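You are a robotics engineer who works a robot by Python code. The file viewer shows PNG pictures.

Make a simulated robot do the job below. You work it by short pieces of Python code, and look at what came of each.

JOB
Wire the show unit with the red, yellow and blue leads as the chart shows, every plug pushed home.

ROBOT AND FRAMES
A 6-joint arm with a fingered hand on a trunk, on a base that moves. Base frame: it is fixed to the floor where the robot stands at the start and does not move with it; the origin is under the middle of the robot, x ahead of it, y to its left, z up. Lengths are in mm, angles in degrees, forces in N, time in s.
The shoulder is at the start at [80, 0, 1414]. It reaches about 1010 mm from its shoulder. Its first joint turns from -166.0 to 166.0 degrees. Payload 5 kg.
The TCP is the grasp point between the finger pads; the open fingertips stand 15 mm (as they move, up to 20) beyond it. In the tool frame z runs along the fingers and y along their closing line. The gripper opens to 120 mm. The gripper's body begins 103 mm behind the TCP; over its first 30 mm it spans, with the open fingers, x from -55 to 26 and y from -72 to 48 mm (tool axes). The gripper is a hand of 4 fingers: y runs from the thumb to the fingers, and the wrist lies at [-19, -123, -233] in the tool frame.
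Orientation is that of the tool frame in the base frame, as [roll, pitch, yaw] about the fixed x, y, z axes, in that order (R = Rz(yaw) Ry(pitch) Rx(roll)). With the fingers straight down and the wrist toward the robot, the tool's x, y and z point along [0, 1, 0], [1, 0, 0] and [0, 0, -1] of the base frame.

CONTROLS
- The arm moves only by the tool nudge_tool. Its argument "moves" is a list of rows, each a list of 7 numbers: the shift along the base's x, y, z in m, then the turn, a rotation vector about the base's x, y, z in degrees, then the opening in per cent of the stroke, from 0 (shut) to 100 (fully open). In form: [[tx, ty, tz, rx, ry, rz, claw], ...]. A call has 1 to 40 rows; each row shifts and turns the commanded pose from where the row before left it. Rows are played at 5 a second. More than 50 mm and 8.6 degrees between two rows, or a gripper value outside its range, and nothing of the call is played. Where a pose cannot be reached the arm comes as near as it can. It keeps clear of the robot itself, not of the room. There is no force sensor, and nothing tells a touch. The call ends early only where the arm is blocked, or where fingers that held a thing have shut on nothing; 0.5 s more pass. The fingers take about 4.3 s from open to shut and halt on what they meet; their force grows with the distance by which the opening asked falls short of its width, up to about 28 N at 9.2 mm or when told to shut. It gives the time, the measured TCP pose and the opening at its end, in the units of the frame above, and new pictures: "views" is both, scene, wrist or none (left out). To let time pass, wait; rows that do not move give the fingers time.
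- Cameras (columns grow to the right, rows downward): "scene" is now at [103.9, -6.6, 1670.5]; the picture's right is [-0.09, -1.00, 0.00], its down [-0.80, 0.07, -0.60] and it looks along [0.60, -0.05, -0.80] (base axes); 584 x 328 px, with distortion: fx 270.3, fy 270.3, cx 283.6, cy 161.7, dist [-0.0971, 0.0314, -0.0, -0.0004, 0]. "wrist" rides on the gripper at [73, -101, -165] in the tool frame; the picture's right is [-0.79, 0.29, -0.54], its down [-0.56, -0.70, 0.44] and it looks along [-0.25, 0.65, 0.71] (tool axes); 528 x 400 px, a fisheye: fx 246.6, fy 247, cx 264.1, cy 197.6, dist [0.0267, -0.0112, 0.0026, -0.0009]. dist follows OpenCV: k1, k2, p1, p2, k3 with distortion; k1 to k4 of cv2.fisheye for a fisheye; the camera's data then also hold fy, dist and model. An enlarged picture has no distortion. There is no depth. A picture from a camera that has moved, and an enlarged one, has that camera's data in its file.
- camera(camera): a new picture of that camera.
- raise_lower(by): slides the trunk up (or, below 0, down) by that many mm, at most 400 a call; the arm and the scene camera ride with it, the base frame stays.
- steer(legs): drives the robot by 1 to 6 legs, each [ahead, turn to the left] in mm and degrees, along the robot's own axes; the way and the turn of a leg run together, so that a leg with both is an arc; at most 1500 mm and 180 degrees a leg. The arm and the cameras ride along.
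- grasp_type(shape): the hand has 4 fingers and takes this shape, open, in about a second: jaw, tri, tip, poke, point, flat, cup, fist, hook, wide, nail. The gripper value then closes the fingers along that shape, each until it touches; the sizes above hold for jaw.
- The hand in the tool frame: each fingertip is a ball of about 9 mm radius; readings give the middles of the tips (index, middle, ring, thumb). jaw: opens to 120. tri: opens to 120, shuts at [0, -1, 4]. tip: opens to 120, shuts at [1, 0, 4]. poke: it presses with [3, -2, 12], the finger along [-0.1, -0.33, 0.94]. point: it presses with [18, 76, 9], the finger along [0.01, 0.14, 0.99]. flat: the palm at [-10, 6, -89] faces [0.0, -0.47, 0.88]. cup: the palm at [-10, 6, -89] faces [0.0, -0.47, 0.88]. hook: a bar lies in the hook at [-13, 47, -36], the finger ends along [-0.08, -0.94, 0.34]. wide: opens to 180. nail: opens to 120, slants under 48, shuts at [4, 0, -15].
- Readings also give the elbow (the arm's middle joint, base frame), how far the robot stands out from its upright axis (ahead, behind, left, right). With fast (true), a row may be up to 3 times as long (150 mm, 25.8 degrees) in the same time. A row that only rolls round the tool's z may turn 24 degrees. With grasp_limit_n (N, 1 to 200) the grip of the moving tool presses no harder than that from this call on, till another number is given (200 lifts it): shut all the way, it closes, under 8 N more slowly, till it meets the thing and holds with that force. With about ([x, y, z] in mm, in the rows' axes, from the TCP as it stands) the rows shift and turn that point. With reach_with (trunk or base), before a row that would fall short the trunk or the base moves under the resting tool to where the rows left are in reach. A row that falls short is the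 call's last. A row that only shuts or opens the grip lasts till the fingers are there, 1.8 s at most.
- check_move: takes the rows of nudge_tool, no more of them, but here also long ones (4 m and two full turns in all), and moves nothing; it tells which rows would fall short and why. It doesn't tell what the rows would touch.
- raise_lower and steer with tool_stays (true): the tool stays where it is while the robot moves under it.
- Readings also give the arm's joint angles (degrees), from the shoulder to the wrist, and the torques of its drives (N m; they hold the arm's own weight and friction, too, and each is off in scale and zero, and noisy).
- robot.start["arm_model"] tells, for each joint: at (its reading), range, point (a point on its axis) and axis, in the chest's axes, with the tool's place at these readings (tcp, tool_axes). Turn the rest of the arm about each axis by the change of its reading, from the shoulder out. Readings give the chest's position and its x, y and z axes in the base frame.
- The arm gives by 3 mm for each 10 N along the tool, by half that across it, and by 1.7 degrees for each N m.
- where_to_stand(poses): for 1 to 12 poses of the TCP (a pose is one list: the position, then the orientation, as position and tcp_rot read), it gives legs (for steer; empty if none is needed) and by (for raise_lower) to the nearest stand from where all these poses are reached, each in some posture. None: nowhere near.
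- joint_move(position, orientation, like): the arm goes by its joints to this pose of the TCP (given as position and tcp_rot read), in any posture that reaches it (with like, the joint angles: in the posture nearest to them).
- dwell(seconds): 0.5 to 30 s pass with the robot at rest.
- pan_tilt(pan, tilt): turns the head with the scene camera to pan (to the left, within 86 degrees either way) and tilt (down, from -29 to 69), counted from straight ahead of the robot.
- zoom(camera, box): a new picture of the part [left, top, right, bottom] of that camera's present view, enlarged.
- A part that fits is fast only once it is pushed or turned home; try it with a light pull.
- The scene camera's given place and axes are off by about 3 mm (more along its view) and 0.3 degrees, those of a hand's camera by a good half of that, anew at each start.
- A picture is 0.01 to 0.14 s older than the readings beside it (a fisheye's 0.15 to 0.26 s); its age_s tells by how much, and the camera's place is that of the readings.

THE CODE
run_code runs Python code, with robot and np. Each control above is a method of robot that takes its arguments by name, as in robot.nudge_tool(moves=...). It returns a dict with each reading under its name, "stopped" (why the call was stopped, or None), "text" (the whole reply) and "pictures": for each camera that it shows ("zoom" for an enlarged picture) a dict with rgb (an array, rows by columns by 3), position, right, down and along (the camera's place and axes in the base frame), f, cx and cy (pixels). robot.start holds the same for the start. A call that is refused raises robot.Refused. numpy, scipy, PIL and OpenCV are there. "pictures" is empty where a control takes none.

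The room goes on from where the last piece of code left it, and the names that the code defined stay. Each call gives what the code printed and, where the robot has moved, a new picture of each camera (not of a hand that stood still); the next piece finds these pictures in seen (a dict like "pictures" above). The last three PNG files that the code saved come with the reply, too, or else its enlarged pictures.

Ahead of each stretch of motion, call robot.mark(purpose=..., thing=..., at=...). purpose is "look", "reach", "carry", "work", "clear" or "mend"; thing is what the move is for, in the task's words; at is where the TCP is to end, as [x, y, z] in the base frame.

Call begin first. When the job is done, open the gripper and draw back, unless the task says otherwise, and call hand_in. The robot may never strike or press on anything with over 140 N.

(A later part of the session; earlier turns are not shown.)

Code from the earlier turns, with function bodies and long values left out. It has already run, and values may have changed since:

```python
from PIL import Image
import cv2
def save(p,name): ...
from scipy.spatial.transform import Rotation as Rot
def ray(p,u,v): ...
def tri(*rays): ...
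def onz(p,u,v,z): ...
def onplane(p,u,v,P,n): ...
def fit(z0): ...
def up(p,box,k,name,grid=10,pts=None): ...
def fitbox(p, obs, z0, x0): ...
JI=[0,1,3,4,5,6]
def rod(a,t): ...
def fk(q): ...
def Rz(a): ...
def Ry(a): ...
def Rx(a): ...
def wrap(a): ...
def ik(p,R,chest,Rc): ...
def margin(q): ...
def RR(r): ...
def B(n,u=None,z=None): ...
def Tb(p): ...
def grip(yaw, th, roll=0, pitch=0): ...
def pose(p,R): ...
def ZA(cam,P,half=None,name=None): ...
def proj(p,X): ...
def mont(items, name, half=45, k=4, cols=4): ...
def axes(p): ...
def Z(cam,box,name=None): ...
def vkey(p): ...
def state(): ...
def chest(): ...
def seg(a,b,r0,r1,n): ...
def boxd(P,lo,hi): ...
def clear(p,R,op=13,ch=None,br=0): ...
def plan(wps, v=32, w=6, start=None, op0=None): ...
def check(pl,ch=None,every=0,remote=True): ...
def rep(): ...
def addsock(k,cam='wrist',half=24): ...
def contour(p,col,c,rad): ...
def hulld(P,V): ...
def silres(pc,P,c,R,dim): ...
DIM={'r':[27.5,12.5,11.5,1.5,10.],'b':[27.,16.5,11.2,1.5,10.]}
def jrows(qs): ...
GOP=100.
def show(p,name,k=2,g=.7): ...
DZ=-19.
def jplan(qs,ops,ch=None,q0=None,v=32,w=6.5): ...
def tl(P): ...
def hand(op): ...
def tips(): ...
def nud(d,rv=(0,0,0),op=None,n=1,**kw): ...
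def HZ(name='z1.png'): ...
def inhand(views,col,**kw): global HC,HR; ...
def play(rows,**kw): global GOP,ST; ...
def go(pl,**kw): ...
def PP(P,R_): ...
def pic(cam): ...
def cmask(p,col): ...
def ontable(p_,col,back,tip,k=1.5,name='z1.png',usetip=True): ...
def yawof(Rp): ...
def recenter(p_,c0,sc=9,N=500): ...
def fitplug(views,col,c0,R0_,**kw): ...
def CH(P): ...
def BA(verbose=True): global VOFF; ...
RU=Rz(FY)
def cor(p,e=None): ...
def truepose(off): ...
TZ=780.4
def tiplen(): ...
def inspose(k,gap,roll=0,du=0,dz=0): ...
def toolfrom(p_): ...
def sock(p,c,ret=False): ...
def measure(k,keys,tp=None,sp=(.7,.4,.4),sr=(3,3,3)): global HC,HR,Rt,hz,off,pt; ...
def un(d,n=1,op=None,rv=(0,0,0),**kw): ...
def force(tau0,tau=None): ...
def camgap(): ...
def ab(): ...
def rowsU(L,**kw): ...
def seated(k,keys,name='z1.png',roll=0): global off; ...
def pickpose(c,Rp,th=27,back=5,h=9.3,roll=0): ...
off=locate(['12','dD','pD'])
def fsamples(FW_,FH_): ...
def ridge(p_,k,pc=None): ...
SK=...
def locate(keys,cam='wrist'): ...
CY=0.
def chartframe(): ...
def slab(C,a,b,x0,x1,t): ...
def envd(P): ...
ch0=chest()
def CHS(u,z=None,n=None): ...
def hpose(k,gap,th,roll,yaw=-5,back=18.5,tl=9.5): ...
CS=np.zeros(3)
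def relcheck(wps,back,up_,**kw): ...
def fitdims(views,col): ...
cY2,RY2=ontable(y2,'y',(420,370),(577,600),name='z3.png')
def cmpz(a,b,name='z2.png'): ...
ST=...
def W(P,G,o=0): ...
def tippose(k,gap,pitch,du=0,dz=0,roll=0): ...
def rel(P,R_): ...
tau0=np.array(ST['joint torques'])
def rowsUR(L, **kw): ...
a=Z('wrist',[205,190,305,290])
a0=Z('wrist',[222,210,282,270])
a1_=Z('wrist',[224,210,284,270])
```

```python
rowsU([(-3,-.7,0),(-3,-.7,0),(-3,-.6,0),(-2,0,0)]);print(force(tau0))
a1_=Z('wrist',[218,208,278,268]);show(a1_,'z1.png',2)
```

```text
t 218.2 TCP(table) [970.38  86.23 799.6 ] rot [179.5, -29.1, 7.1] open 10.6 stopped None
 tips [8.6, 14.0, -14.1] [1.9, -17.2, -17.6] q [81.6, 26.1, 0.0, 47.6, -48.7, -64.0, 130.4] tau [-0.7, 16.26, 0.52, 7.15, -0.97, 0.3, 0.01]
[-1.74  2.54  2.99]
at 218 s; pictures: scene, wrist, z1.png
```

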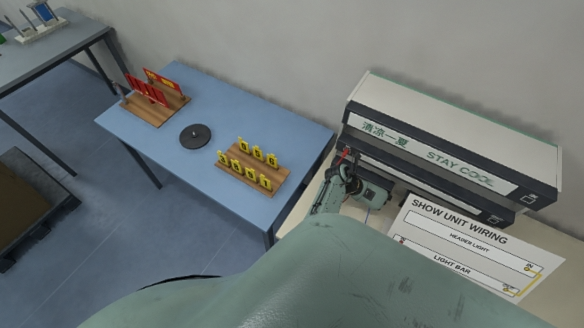

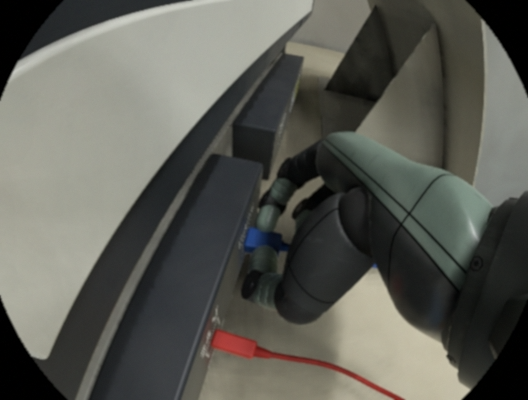

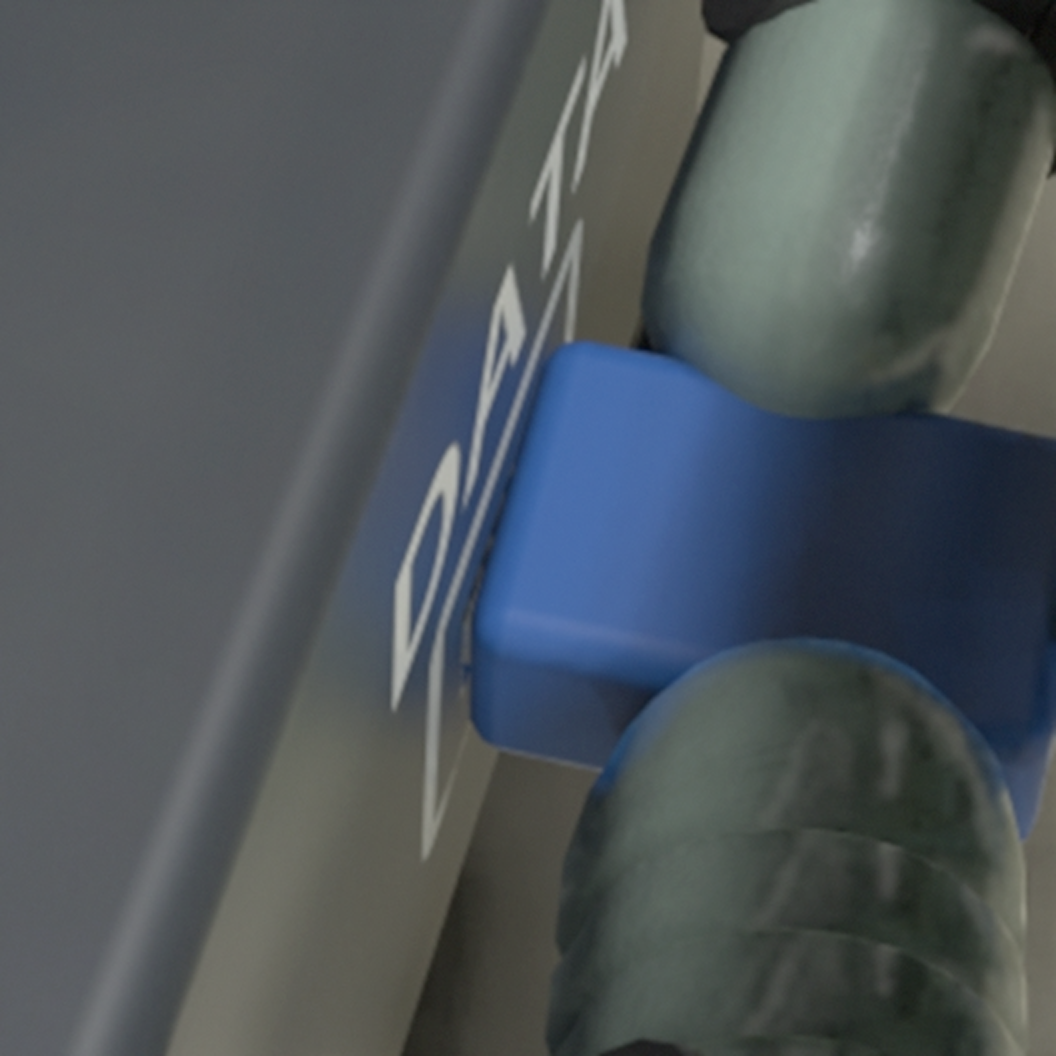

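```python
rowsU([(-1.3,-.5,-.4),(-1.2,-.5,-.4)]);print(force(tau0))
a2_=Z('wrist',[218,208,278,268]);show(a2_,'z1.png',2)
```

```text
t 218.9 TCP(table) [970.11  85.36 799.9 ] rot [179.4, -29.2, 7.1] open 10.0 stopped None
 tips [8.6, 14.0, -14.1] [3.2, -17.4, -16.8] q [81.7, 25.8, 0.0, 48.2, -48.7, -64.0, 130.2] tau [-0.3, 13.86, 0.54, 5.54, -0.78, -0.99, -0.1]
[-8.17  2.51  4.68]
at 219 s; pictures: scene, wrist, z1.png
```

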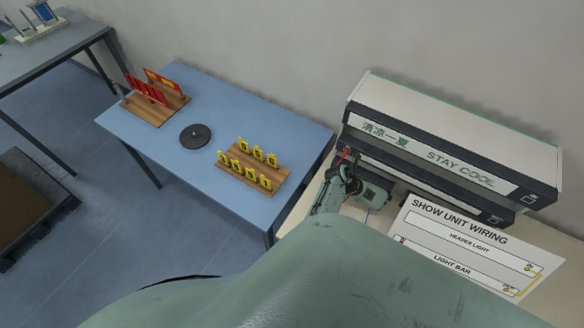

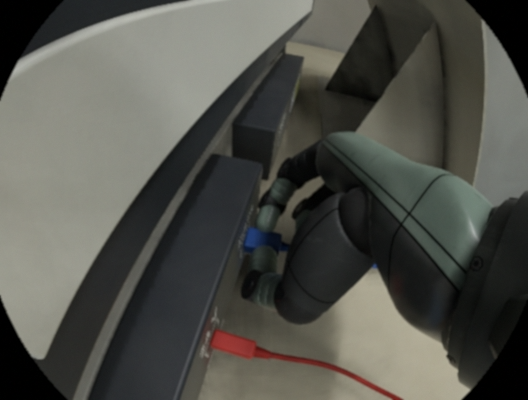

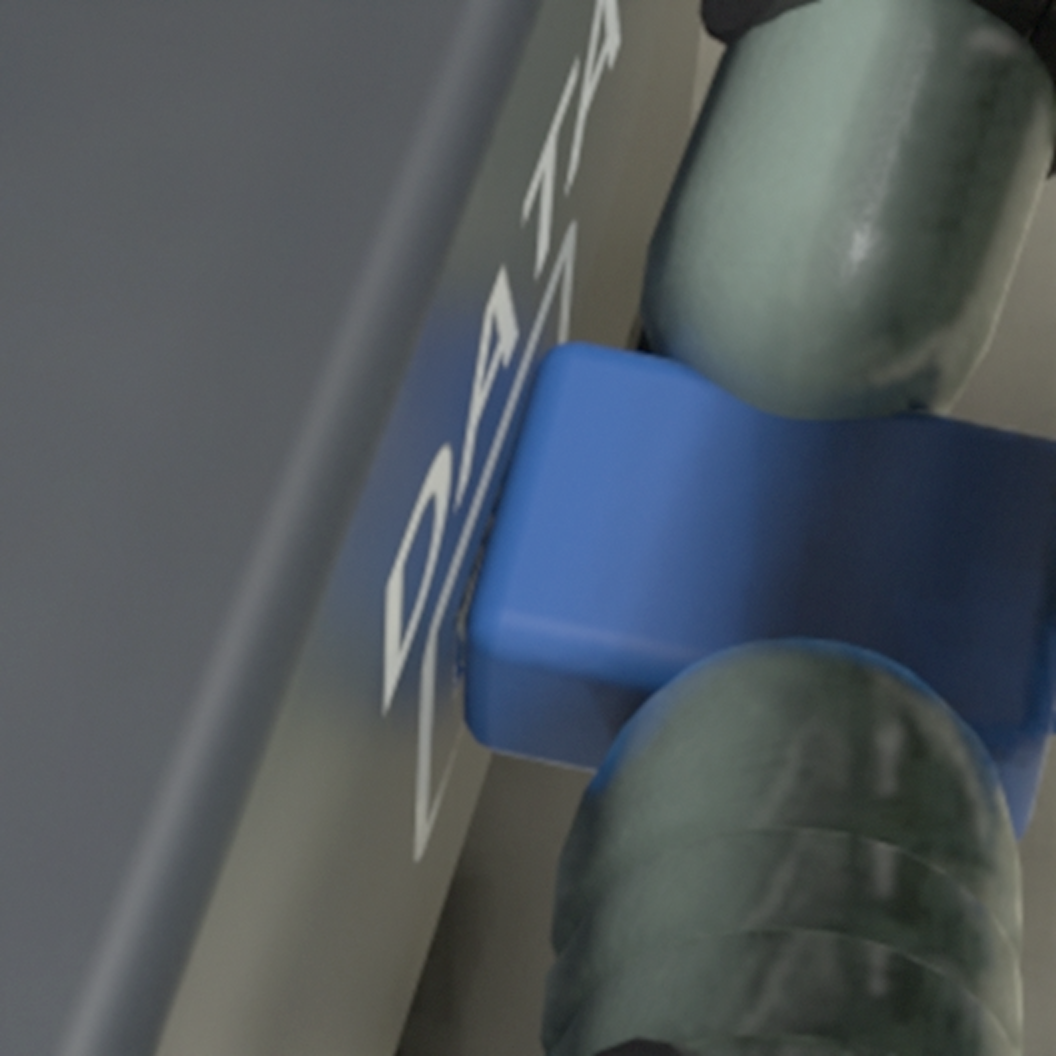

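```python
robot.mark(purpose='clear',thing='blue plug in the driver DATA socket',at=(state()[0]+RU@np.array([-22,0,32])).tolist())
rowsU([(2.5,-.5,-.7,0),(0,0,0,23),(-2,0,6,23),(-7,0,12,23),(-10,0,10,23),(-6,0,5,23)])
a2_=ZA('wrist',SK['dD']-RU[:,0]*10,36);show(a2_,'z1.png',2)
p=pic('wrist');show(p,'w.png',2)
```

```text
t 221.3 TCP(table) [944.66  84.4  830.  ] rot [179.4, -29.2, 7.1] open 28.0 stopped None
 tips [3.7, 22.4, -14.8] [2.4, -24.7, -16.5] q [81.4, 19.3, 0.0, 64.1, -45.8, -70.7, 122.9] tau [-0.29, 13.24, 0.55, 6.93, -1.17, 0.22, 0.0]
at 221 s; pictures: scene, wrist, z1.png, w.png
```

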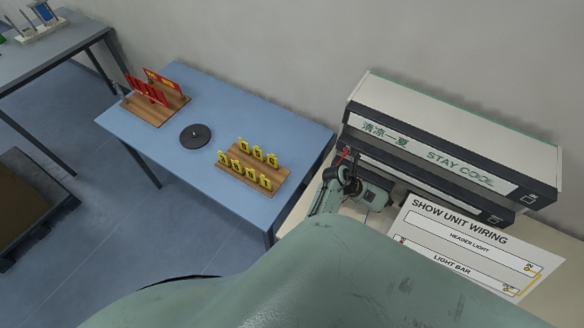

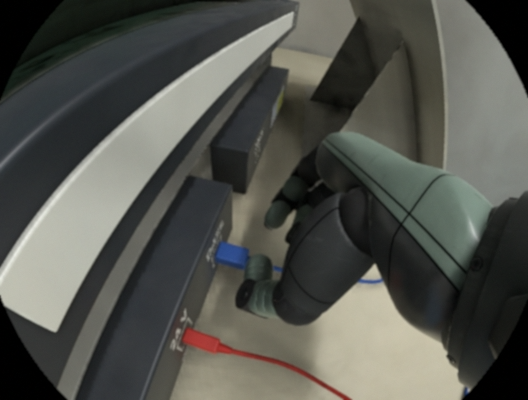

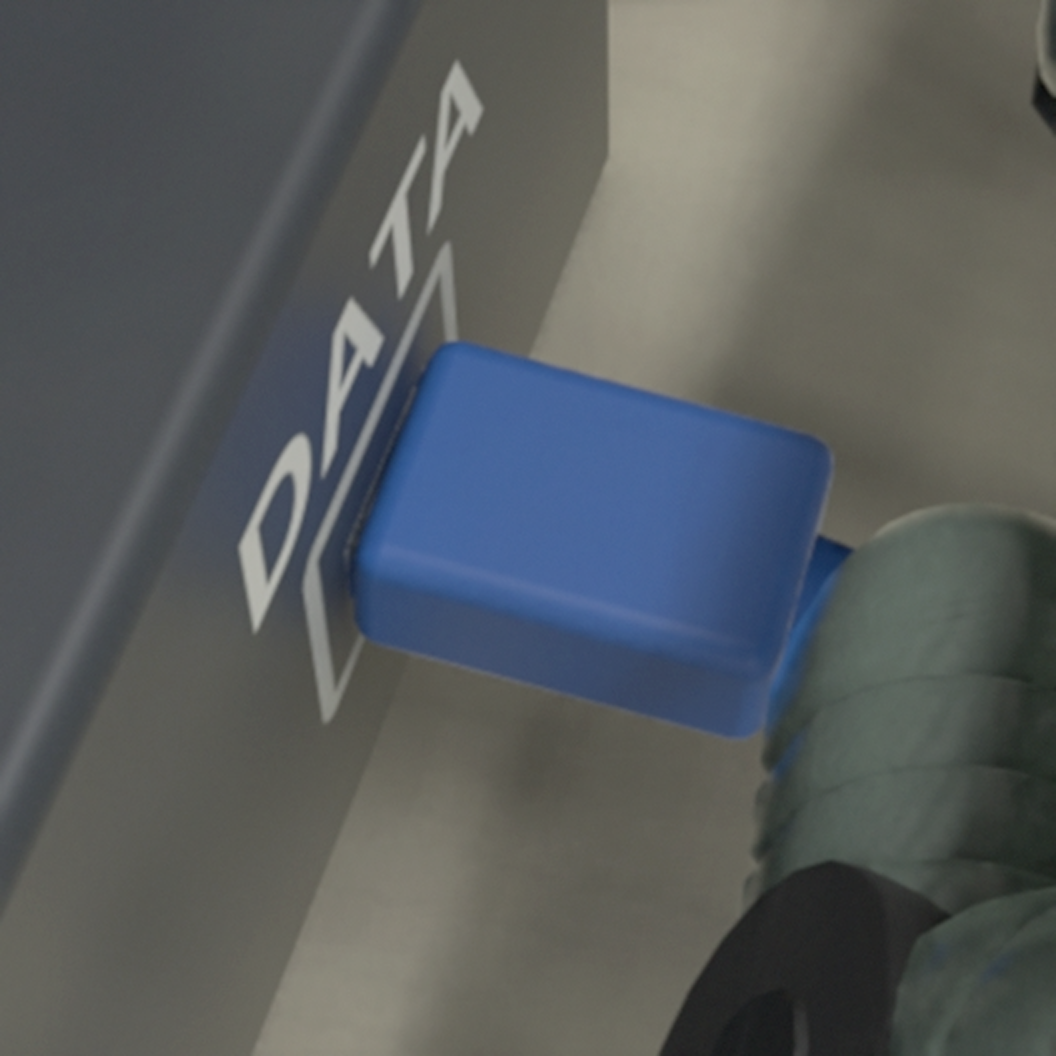

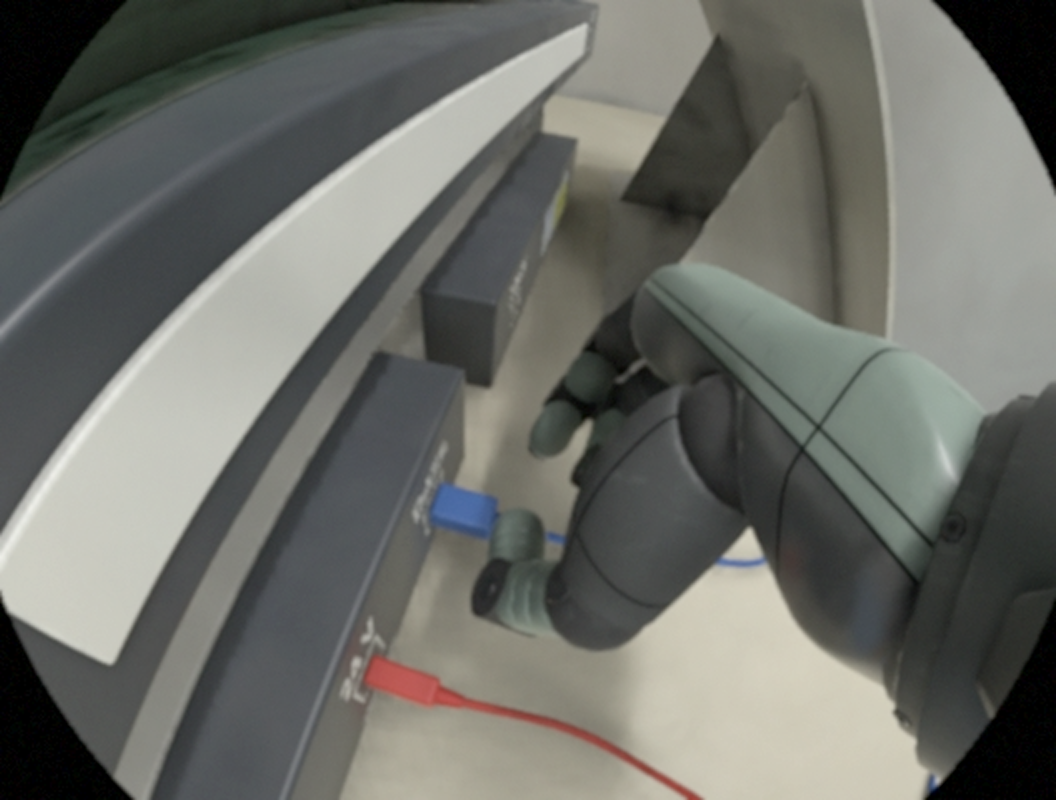

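```python
def seated(k,col,keys,name='z1.png',cam='wrist',half=36):
    o_=locate(keys,cam);a=ZA(cam,SK[k]-RU[:,0]*12,half);a['off']=o_
    L=DIM[col][0]/2
    c,R,_=fitplug([(a,None)],col,SK[k]-RU[:,0]*L,RU,sp=(2,.4,.4),sr=(2,3,4),name=name)
    print(k,'FRONT-SOCKET',((c+R[:,0]*L-SK[k])@RU).round(2),'rpy',Rot.from_matrix(RU.T@R).as_euler('xyz',degrees=True).round(1))
seated('dD','b',['dD','24','pD']);seated('24','r',['dD','24','pD'],'z2.png')
```

```text
[('dD', 42, 0.08), ('24', 51, 0.06), ('pD', 58, 0.04)] view off [-0.18 -1.31  0.9  -0.13  0.22  0.02] sd [0.17 0.15 0.05]
d [ 0.94  0.12  0.17  0.03  0.06 -0.3 ] sd [0.12 0.17 0.31 1.71 1.52 0.75] dim [27.66 17.64 11.95  2.08  9.3 ] shift [ 0. -0.] cost 53.7
centre [970.5   86.09 810.6 ] tip [993.62  85.62 810.58] roll,pitch,yaw [ 0.03  0.06 -1.16]
dD FRONT-SOCKET [0.94 0.05 0.16] rpy [ 0.   0.1 -0.3]
[('dD', 42, 0.07), ('24', 51, 0.05), ('pD', 58, 0.05)] view off [-0.2  -1.25  0.95 -0.12  0.22  0.02] sd [0.17 0.15 0.05]
d [ 1.06  0.28 -0.13 -4.4   3.42 -1.38] sd [0.12 0.09 0.36 1.05 2.82 0.28] dim [27.6  12.81 11.8   2.08  9.2 ] shift [ 0. -0.] cost 47.8
centre [971.84 166.24 810.3 ] tip [994.78 165.29 808.95] roll,pitch,yaw [-4.44  3.36 -2.37]
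24 FRONT-SOCKET [ 1.03 -0.08 -0.94] rpy [-4.4  3.4 -1.5]
at 221 s; pictures: z1.png, z2.png
```

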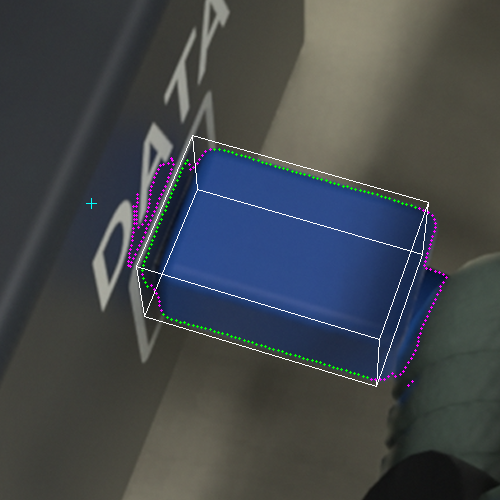

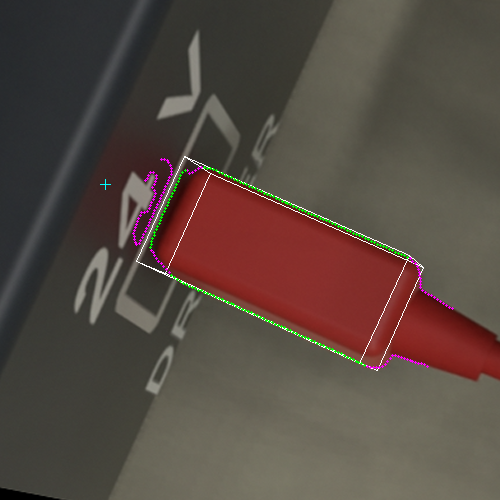

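```python
print(DZ, ch0, CS, CY)
def chartgrip(s,depth,phi,psi=0):
    o,M=chartframe();up=M@np.array([0,.5,.866]);N=M@np.array([0,-.866,.5])
    y=-N;z=np.cos(np.radians(phi))*M[:,0]-np.sin(np.radians(phi))*up;x=np.cross(y,z)
    R=Rot.from_matrix(np.array([x,y,z]).T).as_matrix()@Rx(psi)
    return o+up*s+M[:,0]*depth-N*1.5,R
ex=chartframe()[1][:,0]
print(Tb(chest()[0]))
for bu in (68,30,0,-40):
    ch=CHS(bu,1474);print('base u',bu)
    for phi in (0,20,40):
        P,R_=chartgrip(170,25,phi)
        print(' phi',phi,[ (lambda s:(s[0][JI].round().tolist(),round(margin(s[0]))) if s else None)(ik(P+ex*d,R_,*ch)) for d in(-60,0,340)])
    for nm,(P,R_) in dict(yel2=pickpose(cY2,RY2,28),OUT=hpose('OUT',-9,28,0),OUT40=hpose('OUT',60,28,0),hIN=hpose('hIN',-9,28,0),pD=hpose('pD',-9,28,0)).items():
        s=ik(P,R_,*ch);print(' ',nm,[(q[JI].round().tolist(),round(margin(q))) for q in s])
```

```text
-19.0 (array([ 305.2,  134.9, 1438.9]), array([[-0.18, -0.98,  0.  ],
       [ 0.98, -0.18,  0.  ],
       [-0.  ,  0.  ,  1.  ]])) [0. 0. 0.] 0.0
[ 322.26   69.38 1473.9 ]
base u 68
 phi 0 [([72.0, 2.0, 85.0, -73.0, -71.0, -27.0], 44), ([80.0, 0.0, 86.0, -72.0, -62.0, -30.0], 53), ([125.0, 17.0, 65.0, -60.0, -20.0, -51.0], 39)]
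 phi 20 [([76.0, 6.0, 91.0, -55.0, -80.0, -31.0], 35), ([84.0, 5.0, 92.0, -53.0, -73.0, -36.0], 42), ([124.0, 22.0, 69.0, -33.0, -41.0, -65.0], 40)]
 phi 40 [([82.0, 10.0, 95.0, -39.0, -89.0, -31.0], 26), ([90.0, 11.0, 95.0, -36.0, -84.0, -36.0], 31), ([125.0, 31.0, 64.0, -21.0, -58.0, -63.0], 39)]
  yel2 [([121.0, 36.0, 26.0, -37.0, -89.0, 173.0], -1), ([121.0, 36.0, 26.0, 143.0, 89.0, -7.0], 21)]
  OUT [([118.0, 33.0, 62.0, -29.0, -59.0, 84.0], 46), ([118.0, 33.0, 62.0, 151.0, 59.0, -96.0], 13)]
  OUT40 [([121.0, 23.0, 78.0, -25.0, -63.0, 77.0], 43), ([121.0, 23.0, 78.0, 155.0, 63.0, -103.0], 9)]
  hIN [([118.0, 37.0, 80.0, -25.0, -79.0, 73.0], 36), ([118.0, 37.0, 80.0, 155.0, 79.0, -107.0], 9)]
  pD [([98.0, 27.0, 47.0, -46.0, -54.0, 118.0], 45), ([98.0, 27.0, 47.0, 134.0, 54.0, -62.0], 30)]
base u 30
 phi 0 [([66.0, 4.0, 83.0, -73.0, -76.0, -25.0], 39), ([75.0, 1.0, 85.0, -72.0, -68.0, -28.0], 47), ([121.0, 13.0, 70.0, -61.0, -24.0, -49.0], 43)]
 phi 20 [([71.0, 7.0, 89.0, -56.0, -83.0, -28.0], 32), ([79.0, 6.0, 91.0, -54.0, -77.0, -32.0], 38), ([120.0, 19.0, 74.0, -35.0, -44.0, -62.0], 44)]
 phi 40 [([77.0, 11.0, 94.0, -40.0, -92.0, -27.0], 23), ([85.0, 11.0, 95.0, -38.0, -87.0, -33.0], 28), ([122.0, 27.0, 70.0, -22.0, -62.0, -61.0], 42)]
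  yel2 [([117.0, 29.0, 38.0, -36.0, -96.0, 172.0], 0), ([117.0, 29.0, 38.0, 144.0, 96.0, -8.0], 19)]
  OUT [([114.0, 30.0, 67.0, -30.0, -62.0, 86.0], 50), ([114.0, 30.0, 67.0, 150.0, 62.0, -94.0], 14)]
  OUT40 [([118.0, 20.0, 83.0, -27.0, -66.0, 80.0], 46), ([118.0, 20.0, 83.0, 153.0, 66.0, -100.0], 11)]
  hIN [([114.0, 34.0, 84.0, -27.0, -82.0, 75.0], 33), ([114.0, 34.0, 84.0, 153.0, 82.0, -105.0], 11)]
  pD [([94.0, 26.0, 48.0, -46.0, -57.0, 121.0], 46), ([94.0, 26.0, 48.0, 134.0, 57.0, -59.0], 30)]
base u 0
 phi 0 [([63.0, 6.0, 80.0, -73.0, -79.0, -24.0], 36), ([71.0, 3.0, 84.0, -73.0, -72.0, -27.0], 43), ([118.0, 11.0, 73.0, -62.0, -27.0, -47.0], 46)]
 phi 20 [([67.0, 9.0, 87.0, -57.0, -86.0, -25.0], 29), ([75.0, 7.0, 90.0, -55.0, -80.0, -30.0], 35), ([117.0, 16.0, 77.0, -37.0, -47.0, -60.0], 47)]
 phi 40 [([74.0, 12.0, 93.0, -41.0, -94.0, -24.0], 21), ([81.0, 11.0, 94.0, -39.0, -89.0, -30.0], 26), ([119.0, 25.0, 74.0, -24.0, -64.0, -59.0], 45)]
  yel2 [([114.0, 26.0, 44.0, -35.0, -99.0, 173.0], -1), ([114.0, 26.0, 44.0, 145.0, 99.0, -7.0], 16)]
  OUT [([112.0, 28.0, 70.0, -31.0, -65.0, 88.0], 50), ([112.0, 28.0, 70.0, 149.0, 65.0, -92.0], 15)]
  OUT40 [([114.0, 18.0, 85.0, -28.0, -68.0, 82.0], 47), ([114.0, 18.0, 85.0, 152.0, 68.0, -98.0], 12)]
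  hIN [([112.0, 33.0, 87.0, -28.0, -84.0, 77.0], 31), ([112.0, 33.0, 87.0, 152.0, 84.0, -103.0], 12)]
  pD [([90.0, 26.0, 49.0, -47.0, -60.0, 123.0], 47), ([90.0, 26.0, 49.0, 133.0, 60.0, -57.0], 31)]
base u -40
 phi 0 [([58.0, 9.0, 76.0, -73.0, -83.0, -22.0], 32), ([65.0, 5.0, 81.0, -73.0, -77.0, -25.0], 38), ([113.0, 8.0, 77.0, -64.0, -32.0, -45.0], 51)]
 phi 20 [([62.0, 11.0, 84.0, -57.0, -90.0, -22.0], 25), ([70.0, 9.0, 88.0, -56.0, -84.0, -27.0], 31), ([113.0, 14.0, 81.0, -40.0, -50.0, -56.0], 51)]
 phi 40 [([69.0, 14.0, 90.0, -42.0, -96.0, -20.0], 19), ([76.0, 12.0, 93.0, -40.0, -92.0, -26.0], 23), ([116.0, 22.0, 79.0, -25.0, -67.0, -56.0], 48)]
  yel2 [([110.0, 23.0, 49.0, -33.0, -103.0, 175.0], -3), ([110.0, 23.0, 49.0, 147.0, 103.0, -5.0], 12)]
  OUT [([108.0, 26.0, 74.0, -33.0, -68.0, 91.0], 47), ([108.0, 26.0, 74.0, 147.0, 68.0, -89.0], 17)]
  OUT40 [([110.0, 16.0, 89.0, -31.0, -71.0, 86.0], 44), ([110.0, 16.0, 89.0, 149.0, 71.0, -94.0], 15)]
  hIN [([108.0, 31.0, 90.0, -30.0, -87.0, 79.0], 28), ([108.0, 31.0, 90.0, 150.0, 87.0, -101.0], 14)]
  pD [([86.0, 26.0, 48.0, -47.0, -63.0, 127.0], 45), ([86.0, 26.0, 48.0, 133.0, 63.0, -53.0], 31)]
at 221 s; pictures: none, as the robot has not moved
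```

```python
KN=np.array([7,58,-45.])
Gk=grip(0,29)
E0=chartgrip(180,0,0)[0]
Pk=E0-ex*(13+14)-Gk@KN
print(Tb(E0),Tb(Pk))
robot.mark(purpose='reach',thing='chart (it stands in front of the sockets)',at=Pk.tolist())
go(plan([(Pk,Gk,23)],v=25,w=5))
p=pic('wrist');show(p,'w.png',2)
a=ZA('scene',E0,50);show(a,'s.png',2)
```

```text
[814.05   4.53 939.33] [828.04  89.47 896.57]
8 rows; joint margin 33.6 {'chart': (13.3, 'index', 6), 'unit': (36.6, 'tips', 0), 'table': (55.7, 'tips', 0), 'blue': (194.8, 'wrist', 0), 'wall': (838.0, 'index', 0)}
t 223.3 TCP(table) [827.97  90.99 897.3 ] rot [-180.0, -29.0, 10.8] open 28.0 stopped None
 tips [3.7, 22.4, -14.8] [2.4, -24.7, -16.5] q [79.6, -0.2, 0.0, 101.0, -41.7, -81.9, 108.8] tau [0.19, 8.13, 0.25, 7.3, -1.16, 0.69, 0.14]
at 223 s; pictures: scene, wrist, w.png, s.png
```

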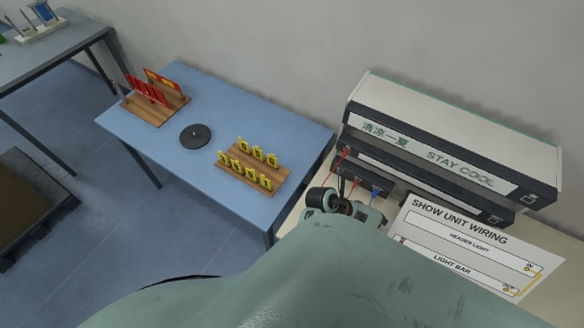

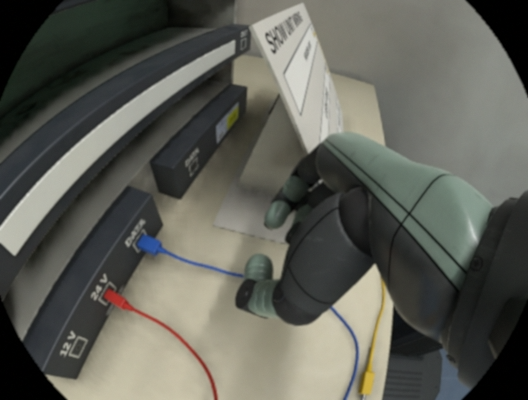

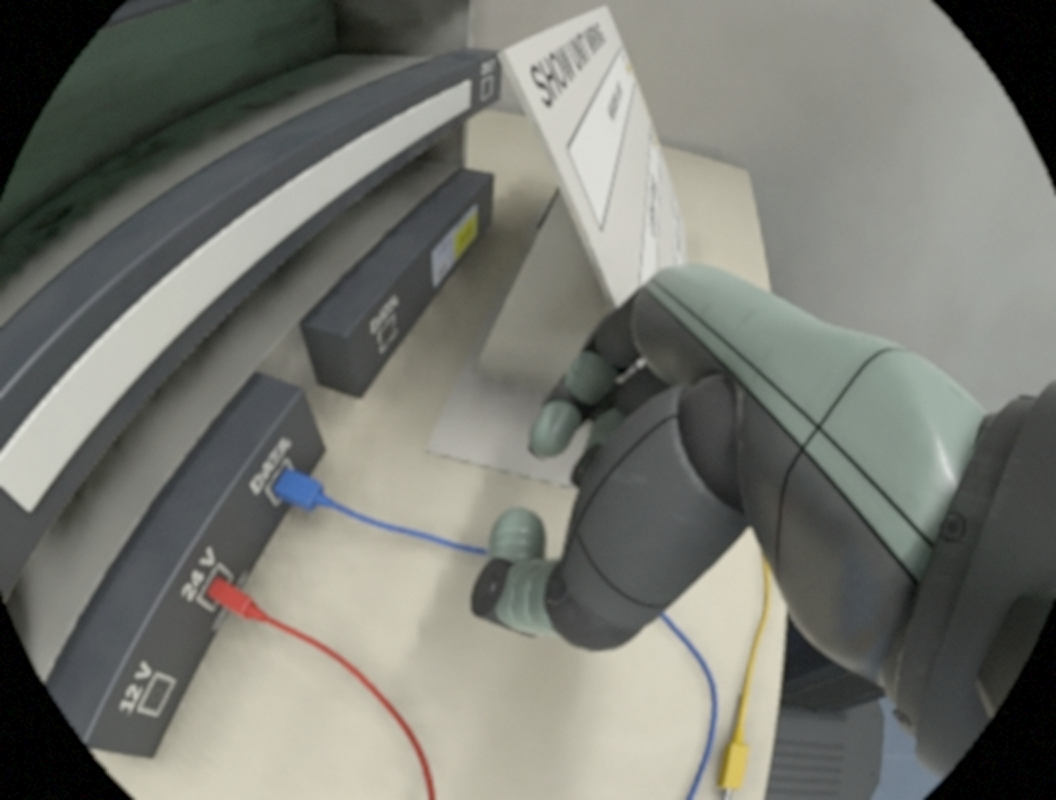

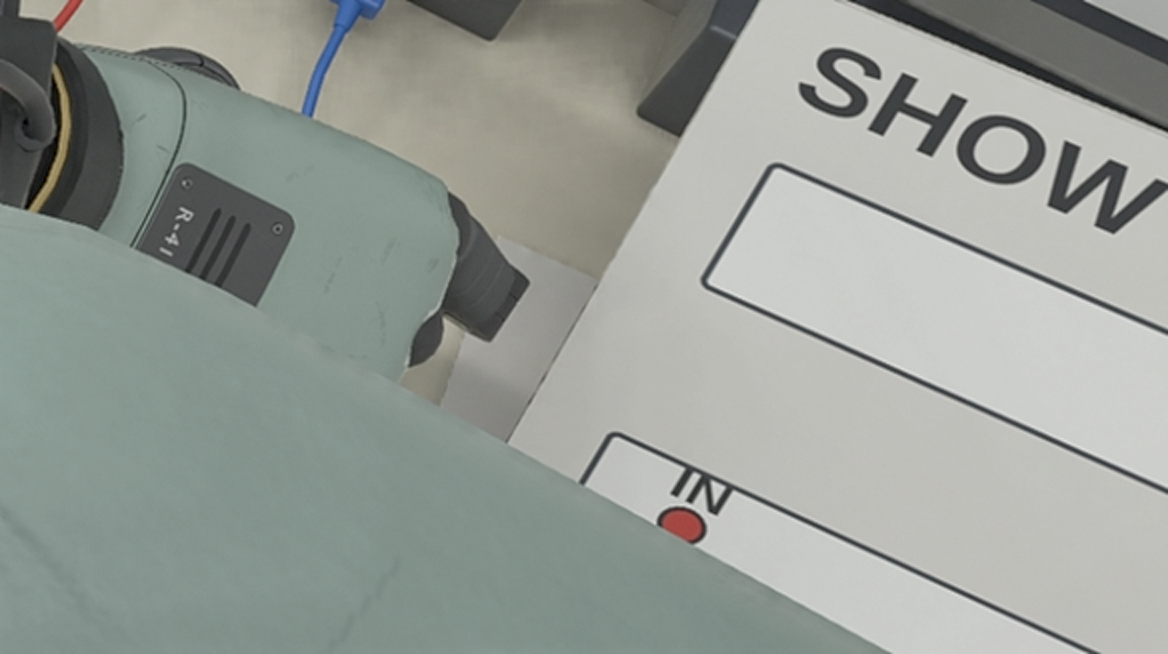

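```python
tau0=np.array(ST['joint torques']);sref=ZA('scene',E0,50)
def rowsV(L,**kw): return play([[*(np.array(d,float)/1000),0,0,0,GOP] for d in L],**kw)
robot.mark(purpose='work',thing='chart, slid aside to free the sockets',at=(Pk+ex*357).tolist())
rowsV([ex*d for d in (4,6,5,4,3,2)]);print(force(tau0))
a=ZA('scene',E0,50);show(a,'s.png',2)
d=np.dstack([a['rgb'].mean(2),sref['rgb'].mean(2),sref['rgb'].mean(2)]).astype(np.uint8);Image.fromarray(cv2.resize(d,None,fx=2,fy=2)).save('d.png')
```

```text
t 224.7 TCP(table) [827.49  68.06 898.  ] rot [-179.9, -28.8, 10.8] open 27.6 stopped None
 tips [3.7, 22.4, -14.8] [2.4, -24.7, -16.5] q [83.2, -0.4, 0.0, 101.3, -40.7, -79.7, 106.1] tau [1.36, 8.59, 0.73, 6.82, -1.23, 0.81, 0.14]
[ 2.45 -2.08 -2.19]
at 225 s; pictures: scene, wrist, s.png, d.png
```

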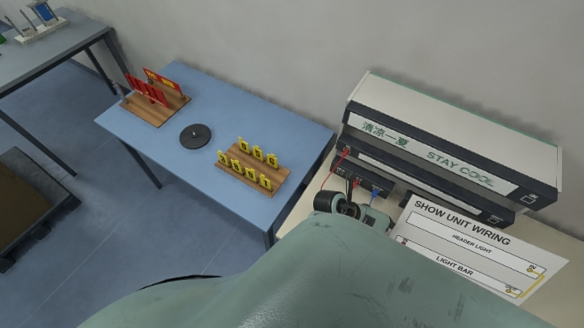

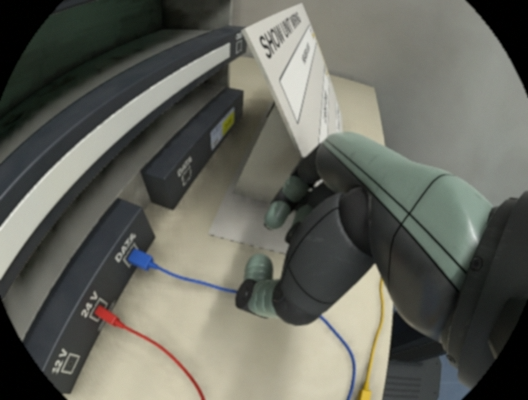

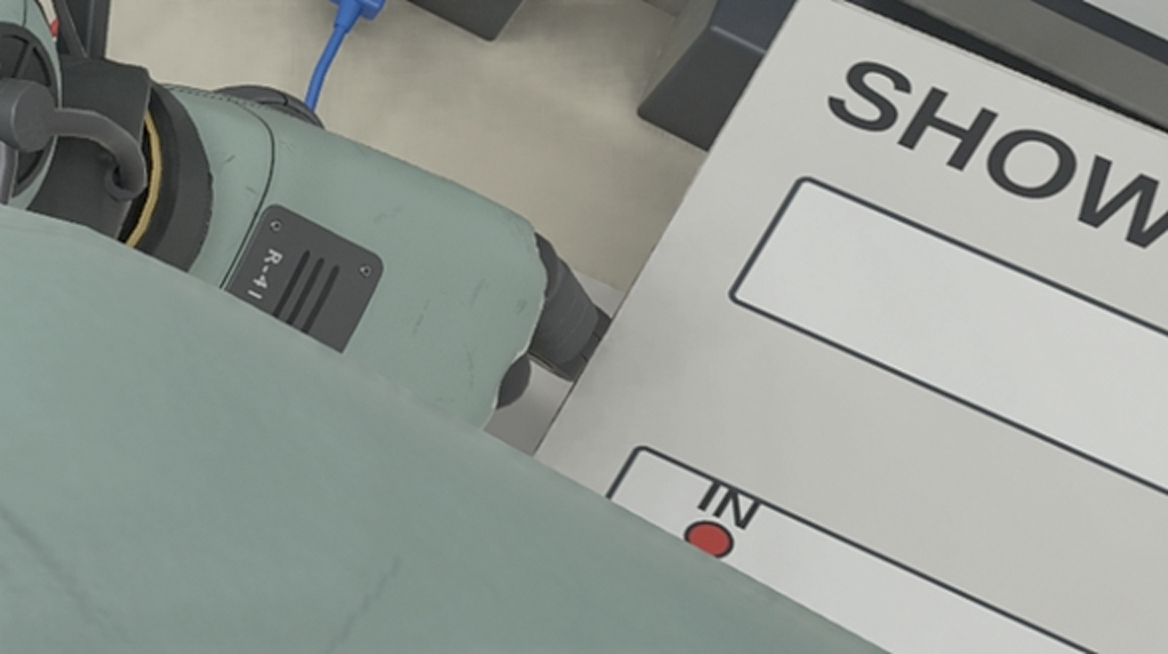

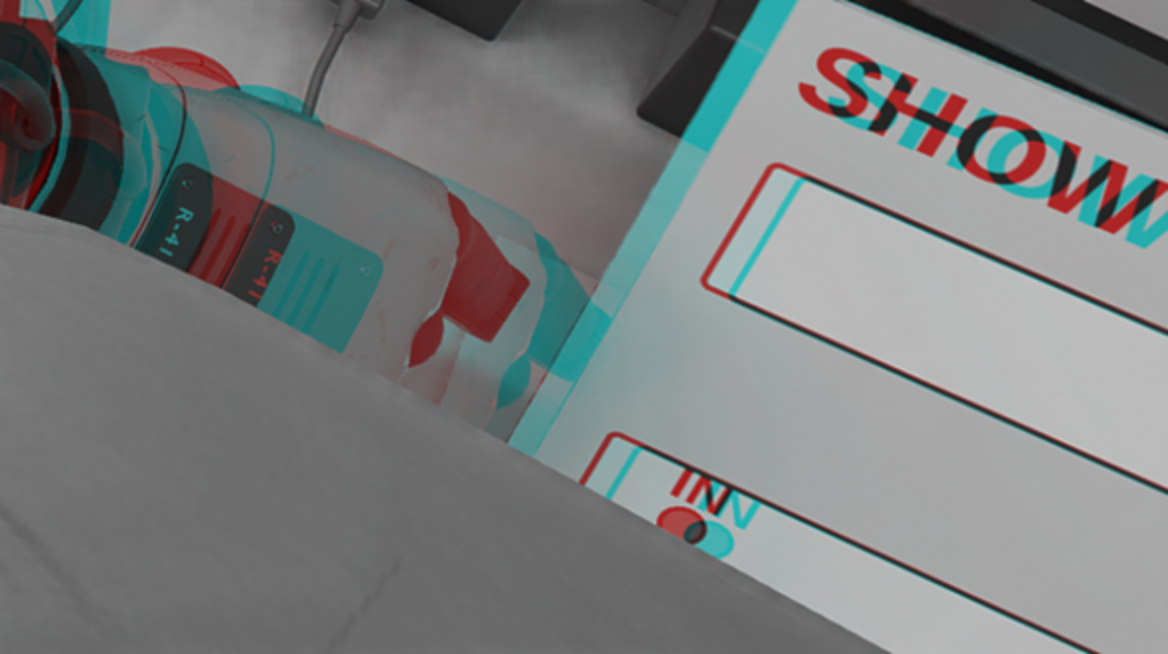

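```python
p0,R0_=state()
pl=plan([(p0+ex*332,R0_,23)],v=18);check(pl,every=5)
go(plan([(p0+ex*150,R0_,23)],v=16));print(force(tau0))
sc=Z('scene',[380,170,584,328]);show(sc,'s.png',2)
```

```text
0 [828.  62. 898.] [ 84.  -0. 101. -40. -79. 105.] (-12.2, 'index') (148.0, 'tips')
5 [833. -19. 898.] [ 96.   1. 100. -36. -72.  96.] (-12.7, 'curl') (141.7, 'tips')
10 [ 839. -106.  898.] [108.   4.  96. -29. -65.  85.] (-15.6, 'thumb') (134.9, 'tips')
15 [ 844. -194.  898.] [119.  10.  89. -23. -59.  76.] (-15.6, 'thumb') (128.0, 'tips')
20 [ 848. -263.  898.] [126.  16.  81. -19. -54.  69.] (-15.6, 'thumb') (122.6, 'tips')
21 rows; joint margin 35.7 {'chart': (-15.6, 'thumb', 7), 'unit': (122.6, 'tips', 20), 'table': (120.2, 'tips', 0), 'blue': (265.0, 'wrist', 0), 'wall': (486.7, 'index', 20)}
would fall short: row 19, 20, 21 (row 19: the arm would meet the robot's body; short by 18.0 mm and 0.0 degrees; no clear posture reaches the last pose from here; it does with the base -100.0 mm ahead and 0.0 to the left; it does with the tool turned by [-7.0, -12.0, -5.0] degrees about the base axes; with reach_with the robot looks for a place from which the rows are in reach)
fingertips at the last pose, as now bent (base frame): [[885.0, -121.0, 913.0], [847.0, -101.0, 942.0], [824.0, -101.0, 939.0], [875.0, -75.0, 913.0]]
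12 rows; joint margin 35.6 {'chart': (-15.6, 'thumb', 8), 'unit': (136.8, 'tips', 11), 'table': (120.2, 'tips', 0), 'blue': (264.4, 'wrist', 0), 'wall': (668.1, 'index', 11)}
t 227.4 TCP(table) [839.03 -82.2  898.5 ] rot [-179.7, -28.8, 10.8] open 28.0 stopped None
 tips [3.7, 22.4, -14.8] [2.4, -24.7, -16.5] q [105.2, 2.8, 0.0, 97.8, -31.0, -66.7, 87.8] tau [1.14, 9.85, 0.77, 7.37, -0.88, 1.42, 0.18]
[ 5.46 -2.37 -2.69]
at 228 s; pictures: scene, wrist, s.png
```

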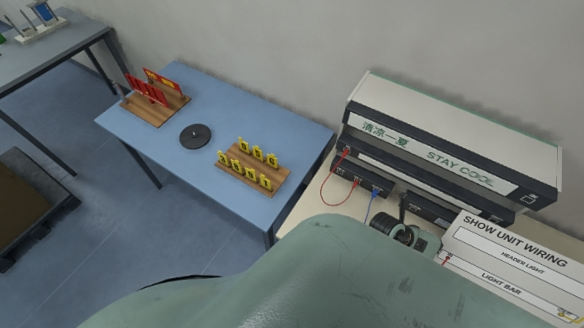

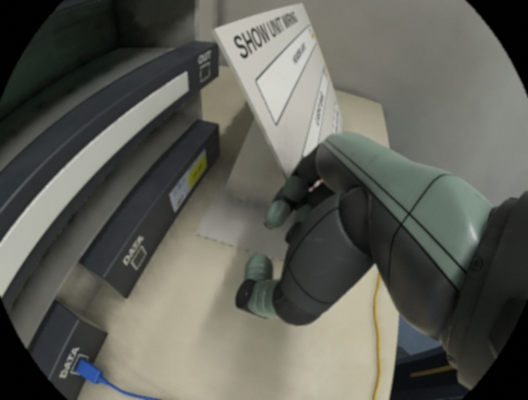

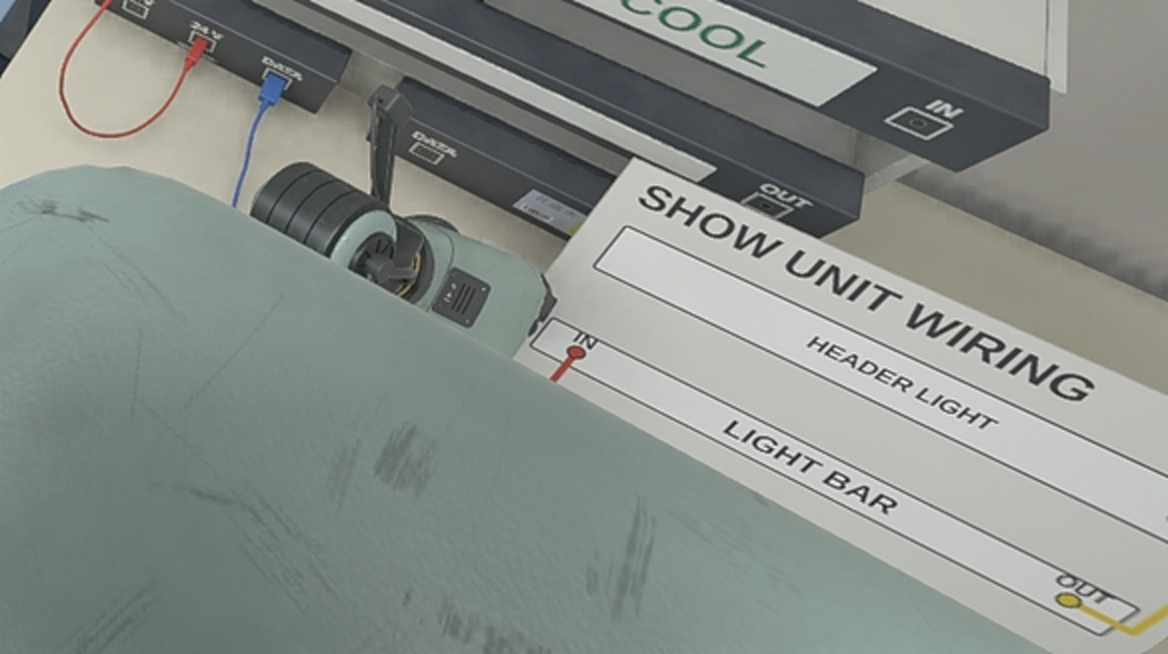

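```python
def setchart(A,Bp):
    # A: top-left corner, Bp: another point on the top edge
    global CS,CY
    d=Bp-A;CY=float(np.degrees(np.arctan2(d[1],d[0])-np.arctan2(ex[1],ex[0])));CS=np.zeros(3)
    o,M=chartframe();CS=A-(o+M@np.array([0,150.3,260.5]));CS[2]=0
    o,M=chartframe();print('CY',round(CY,1),'shift(table)',Tb(CS).round(1),'foot corners',[Tb(o+M@np.array(v)).round()[:2].tolist() for v in([0,0,0],[421,0,0],[421,188,0],[0,188,0])])
A=onz(cor(sc),634/2,157/2,1045);Bq=onz(cor(sc),1167/2,393/2,1045);print(Tb(A),Tb(Bq));setchart(A,Bq)
pw=pic('wrist');print(Tb(onz(cor(pw),215,26,1045)),Tb(onz(cor(pw),196,235,TZ+2)))
```

```text
[ 901.88 -139.04 1045.  ] [ 908.   -451.34 1045.  ]
CY -2.5 shift(table) [  19.7 -145.     0. ] foot corners [[752.0, -142.0], [760.0, -563.0], [948.0, -559.0], [940.0, -138.0]]
[ 905.39 -149.61 1045.  ] [ 940.05 -136.88  782.4 ]
at 228 s; pictures: none, as the robot has not moved
```

```python
p0,R0_=state();CP=np.array([5,61,-29.])
print('edge in tool',[(R0_.T@(chartgrip(s,0,0)[0]-p0)).round() for s in (130,150,170)])
Gr=grip(0,29)@Rx(28)
print('wrist offset',Tb(Gr@np.array([-19,-123,-233.])))
Gr=Gr if Tb(Gr@np.array([-19,-123,-233.]))[1]>123 else grip(0,29)@Rx(-28)
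print('wrist offset',Tb(Gr@np.array([-19,-123,-233.])))
C0=p0+R0_@CP;print(Tb(C0),Tb(chartgrip(160,0,0)[0]))
C1=chartgrip(160,0,0)[0]+B(0,-45,0);C2=C1+B(-2,-50,0)
go(plan([(C1-Gr@CP,Gr,23),(C2-Gr@CP,Gr,23)],v=14,w=6));print(force(tau0))
sc=Z('scene',[380,170,584,328]);show(sc,'s.png',2)
```

```text
edge in tool [array([-20.,  59.,  -8.]), array([ -2.,  58., -19.]), array([ 15.,  58., -29.])]
wrist offset [-144.35   -0.78  221.23]
wrist offset [-88.36 217.99 120.22]
[ 829.38 -143.32  926.04] [ 832.89 -140.4   922.01]
13 rows; joint margin 48.1 {'chart': (-12.8, 'index', 4), 'unit': (93.5, 'cam', 8), 'table': (76.9, 'thumb', 7), 'blue': (292.9, 'arm', 5), 'wall': (582.7, 'index', 12)}
t 230.6 TCP(table) [ 852.14 -195.59  871.  ] rot [152.2, -29.1, 10.6] open 27.1 stopped None
 tips [2.9, 24.4, -13.7] [2.4, -24.7, -16.5] q [105.4, 12.9, 0.0, 67.6, -70.3, -60.0, 120.3] tau [1.25, 12.54, 0.4, 6.78, -1.4, 0.11, 0.18]
[-0.   -3.37  0.79]
at 231 s; pictures: scene, wrist, s.png
```

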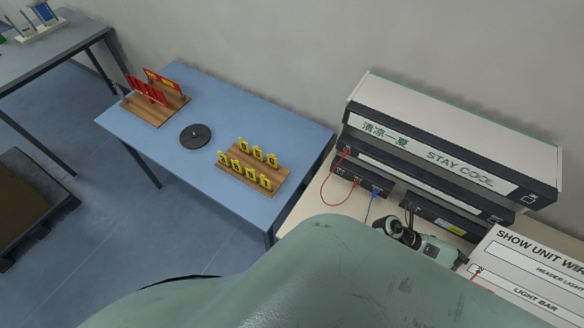

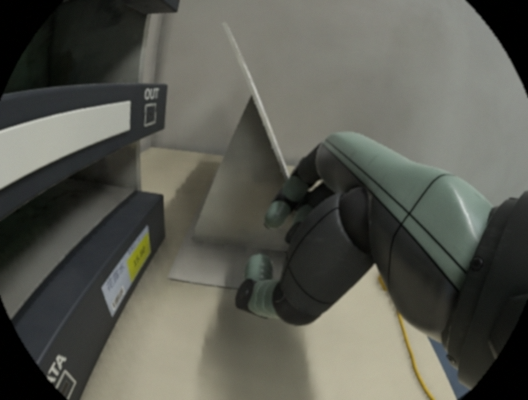

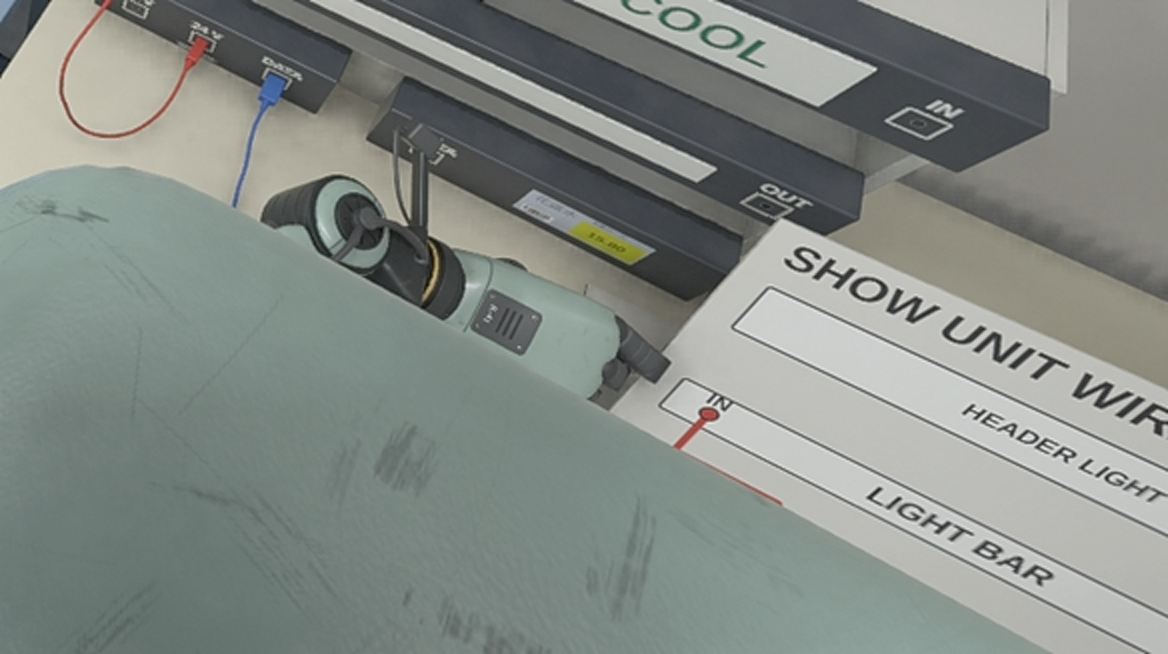

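```python
A=onz(cor(sc),777/2,219/2,1045);Bq=onz(cor(sc),1167/2,390/2,1045);print(Tb(A),Tb(Bq));setchart(A,Bq)
p0,R0_=state();print('edge in tool',[(R0_.T@(chartgrip(s,0,0)[0]-p0)).round() for s in (130,150,170)])
CS0=CS.copy()
for d in (40,60,80,100,115):
    CS=CS0+B(0,-d,0)
    print(d,[(roll,[clear(*hpose('OUT',g,28.5,roll),op)[1]['chart'] for g,op in((-9,26),(15,26),(40,13),(100,13))]) for roll in (0,-15)])
CS=CS0
```

```text
[ 904.8  -230.86 1045.  ] [ 910.22 -451.41 1045.  ]
CY -2.2 shift(table) [  23.7 -237.1    0. ] foot corners [[755.0, -235.0], [765.0, -655.0], [953.0, -651.0], [942.0, -230.0]]
edge in tool [array([-15.,  50., -15.]), array([  2.,  55., -24.]), array([ 19.,  59., -34.])]
40 [(0, [(-21.1, 'palm'), (-19.4, 'palm'), (-14.6, 'curl'), (-3.7, 'tips')]), (-15, [(-22.1, 'palm'), (-18.4, 'palm'), (-13.9, 'index'), (-1.5, 'tips')])]
60 [(0, [(-20.2, 'palm'), (-19.8, 'palm'), (-14.9, 'index'), (-1.1, 'tips')]), (-15, [(-13.2, 'curl'), (-11.3, 'curl'), (-13.5, 'index'), (1.3, 'tips')])]
80 [(0, [(-3.5, 'curl'), (-7.3, 'curl'), (-14.6, 'index'), (4.8, 'index')]), (-15, [(6.8, 'curl'), (5.0, 'index'), (-7.6, 'index'), (10.4, 'index')])]
100 [(0, [(16.1, 'curl'), (11.9, 'index'), (1.3, 'index'), (18.2, 'index')]), (-15, [(26.8, 'curl'), (18.2, 'index'), (6.1, 'index'), (25.5, 'index')])]
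115 [(0, [(30.8, 'curl'), (23.8, 'index'), (14.0, 'index'), (28.5, 'index')]), (-15, [(41.8, 'curl'), (27.8, 'index'), (20.4, 'index'), (37.8, 'index')])]
at 231 s; pictures: none, as the robot has not moved
```

```python
p0,R0_=state()
robot.mark(purpose='work',thing='chart, slid aside to free the sockets',at=(p0+B(-1,-115,0)).tolist())
go(plan([(p0+B(-1,-115,0),Gr,23)],v=15));print(force(tau0))
sc=Z('scene',[380,170,584,328]);show(sc,'s.png',2)
pw=pic('wrist');show(pw,'w.png',2)
```

```text
10 rows; joint margin 45.8 {'chart': (-18.2, 'thumb', 9), 'unit': (95.1, 'cam', 0), 'table': (75.7, 'thumb', 7), 'blue': (322.4, 'arm', 0), 'wall': (467.2, 'index', 9)}
t 232.9 TCP(table) [ 851.24 -311.85  870.3 ] rot [152.0, -28.7, 11.3] open 28.2 stopped None
 tips [4.2, 23.1, -14.8] [2.4, -24.7, -16.5] q [118.3, 20.4, 0.0, 56.5, -72.6, -46.5, 119.0] tau [0.74, 14.11, 0.69, 7.63, -1.09, 0.01, 0.08]
[ 0.1  -3.37  1.2 ]
at 233 s; pictures: scene, wrist, s.png, w.png
```

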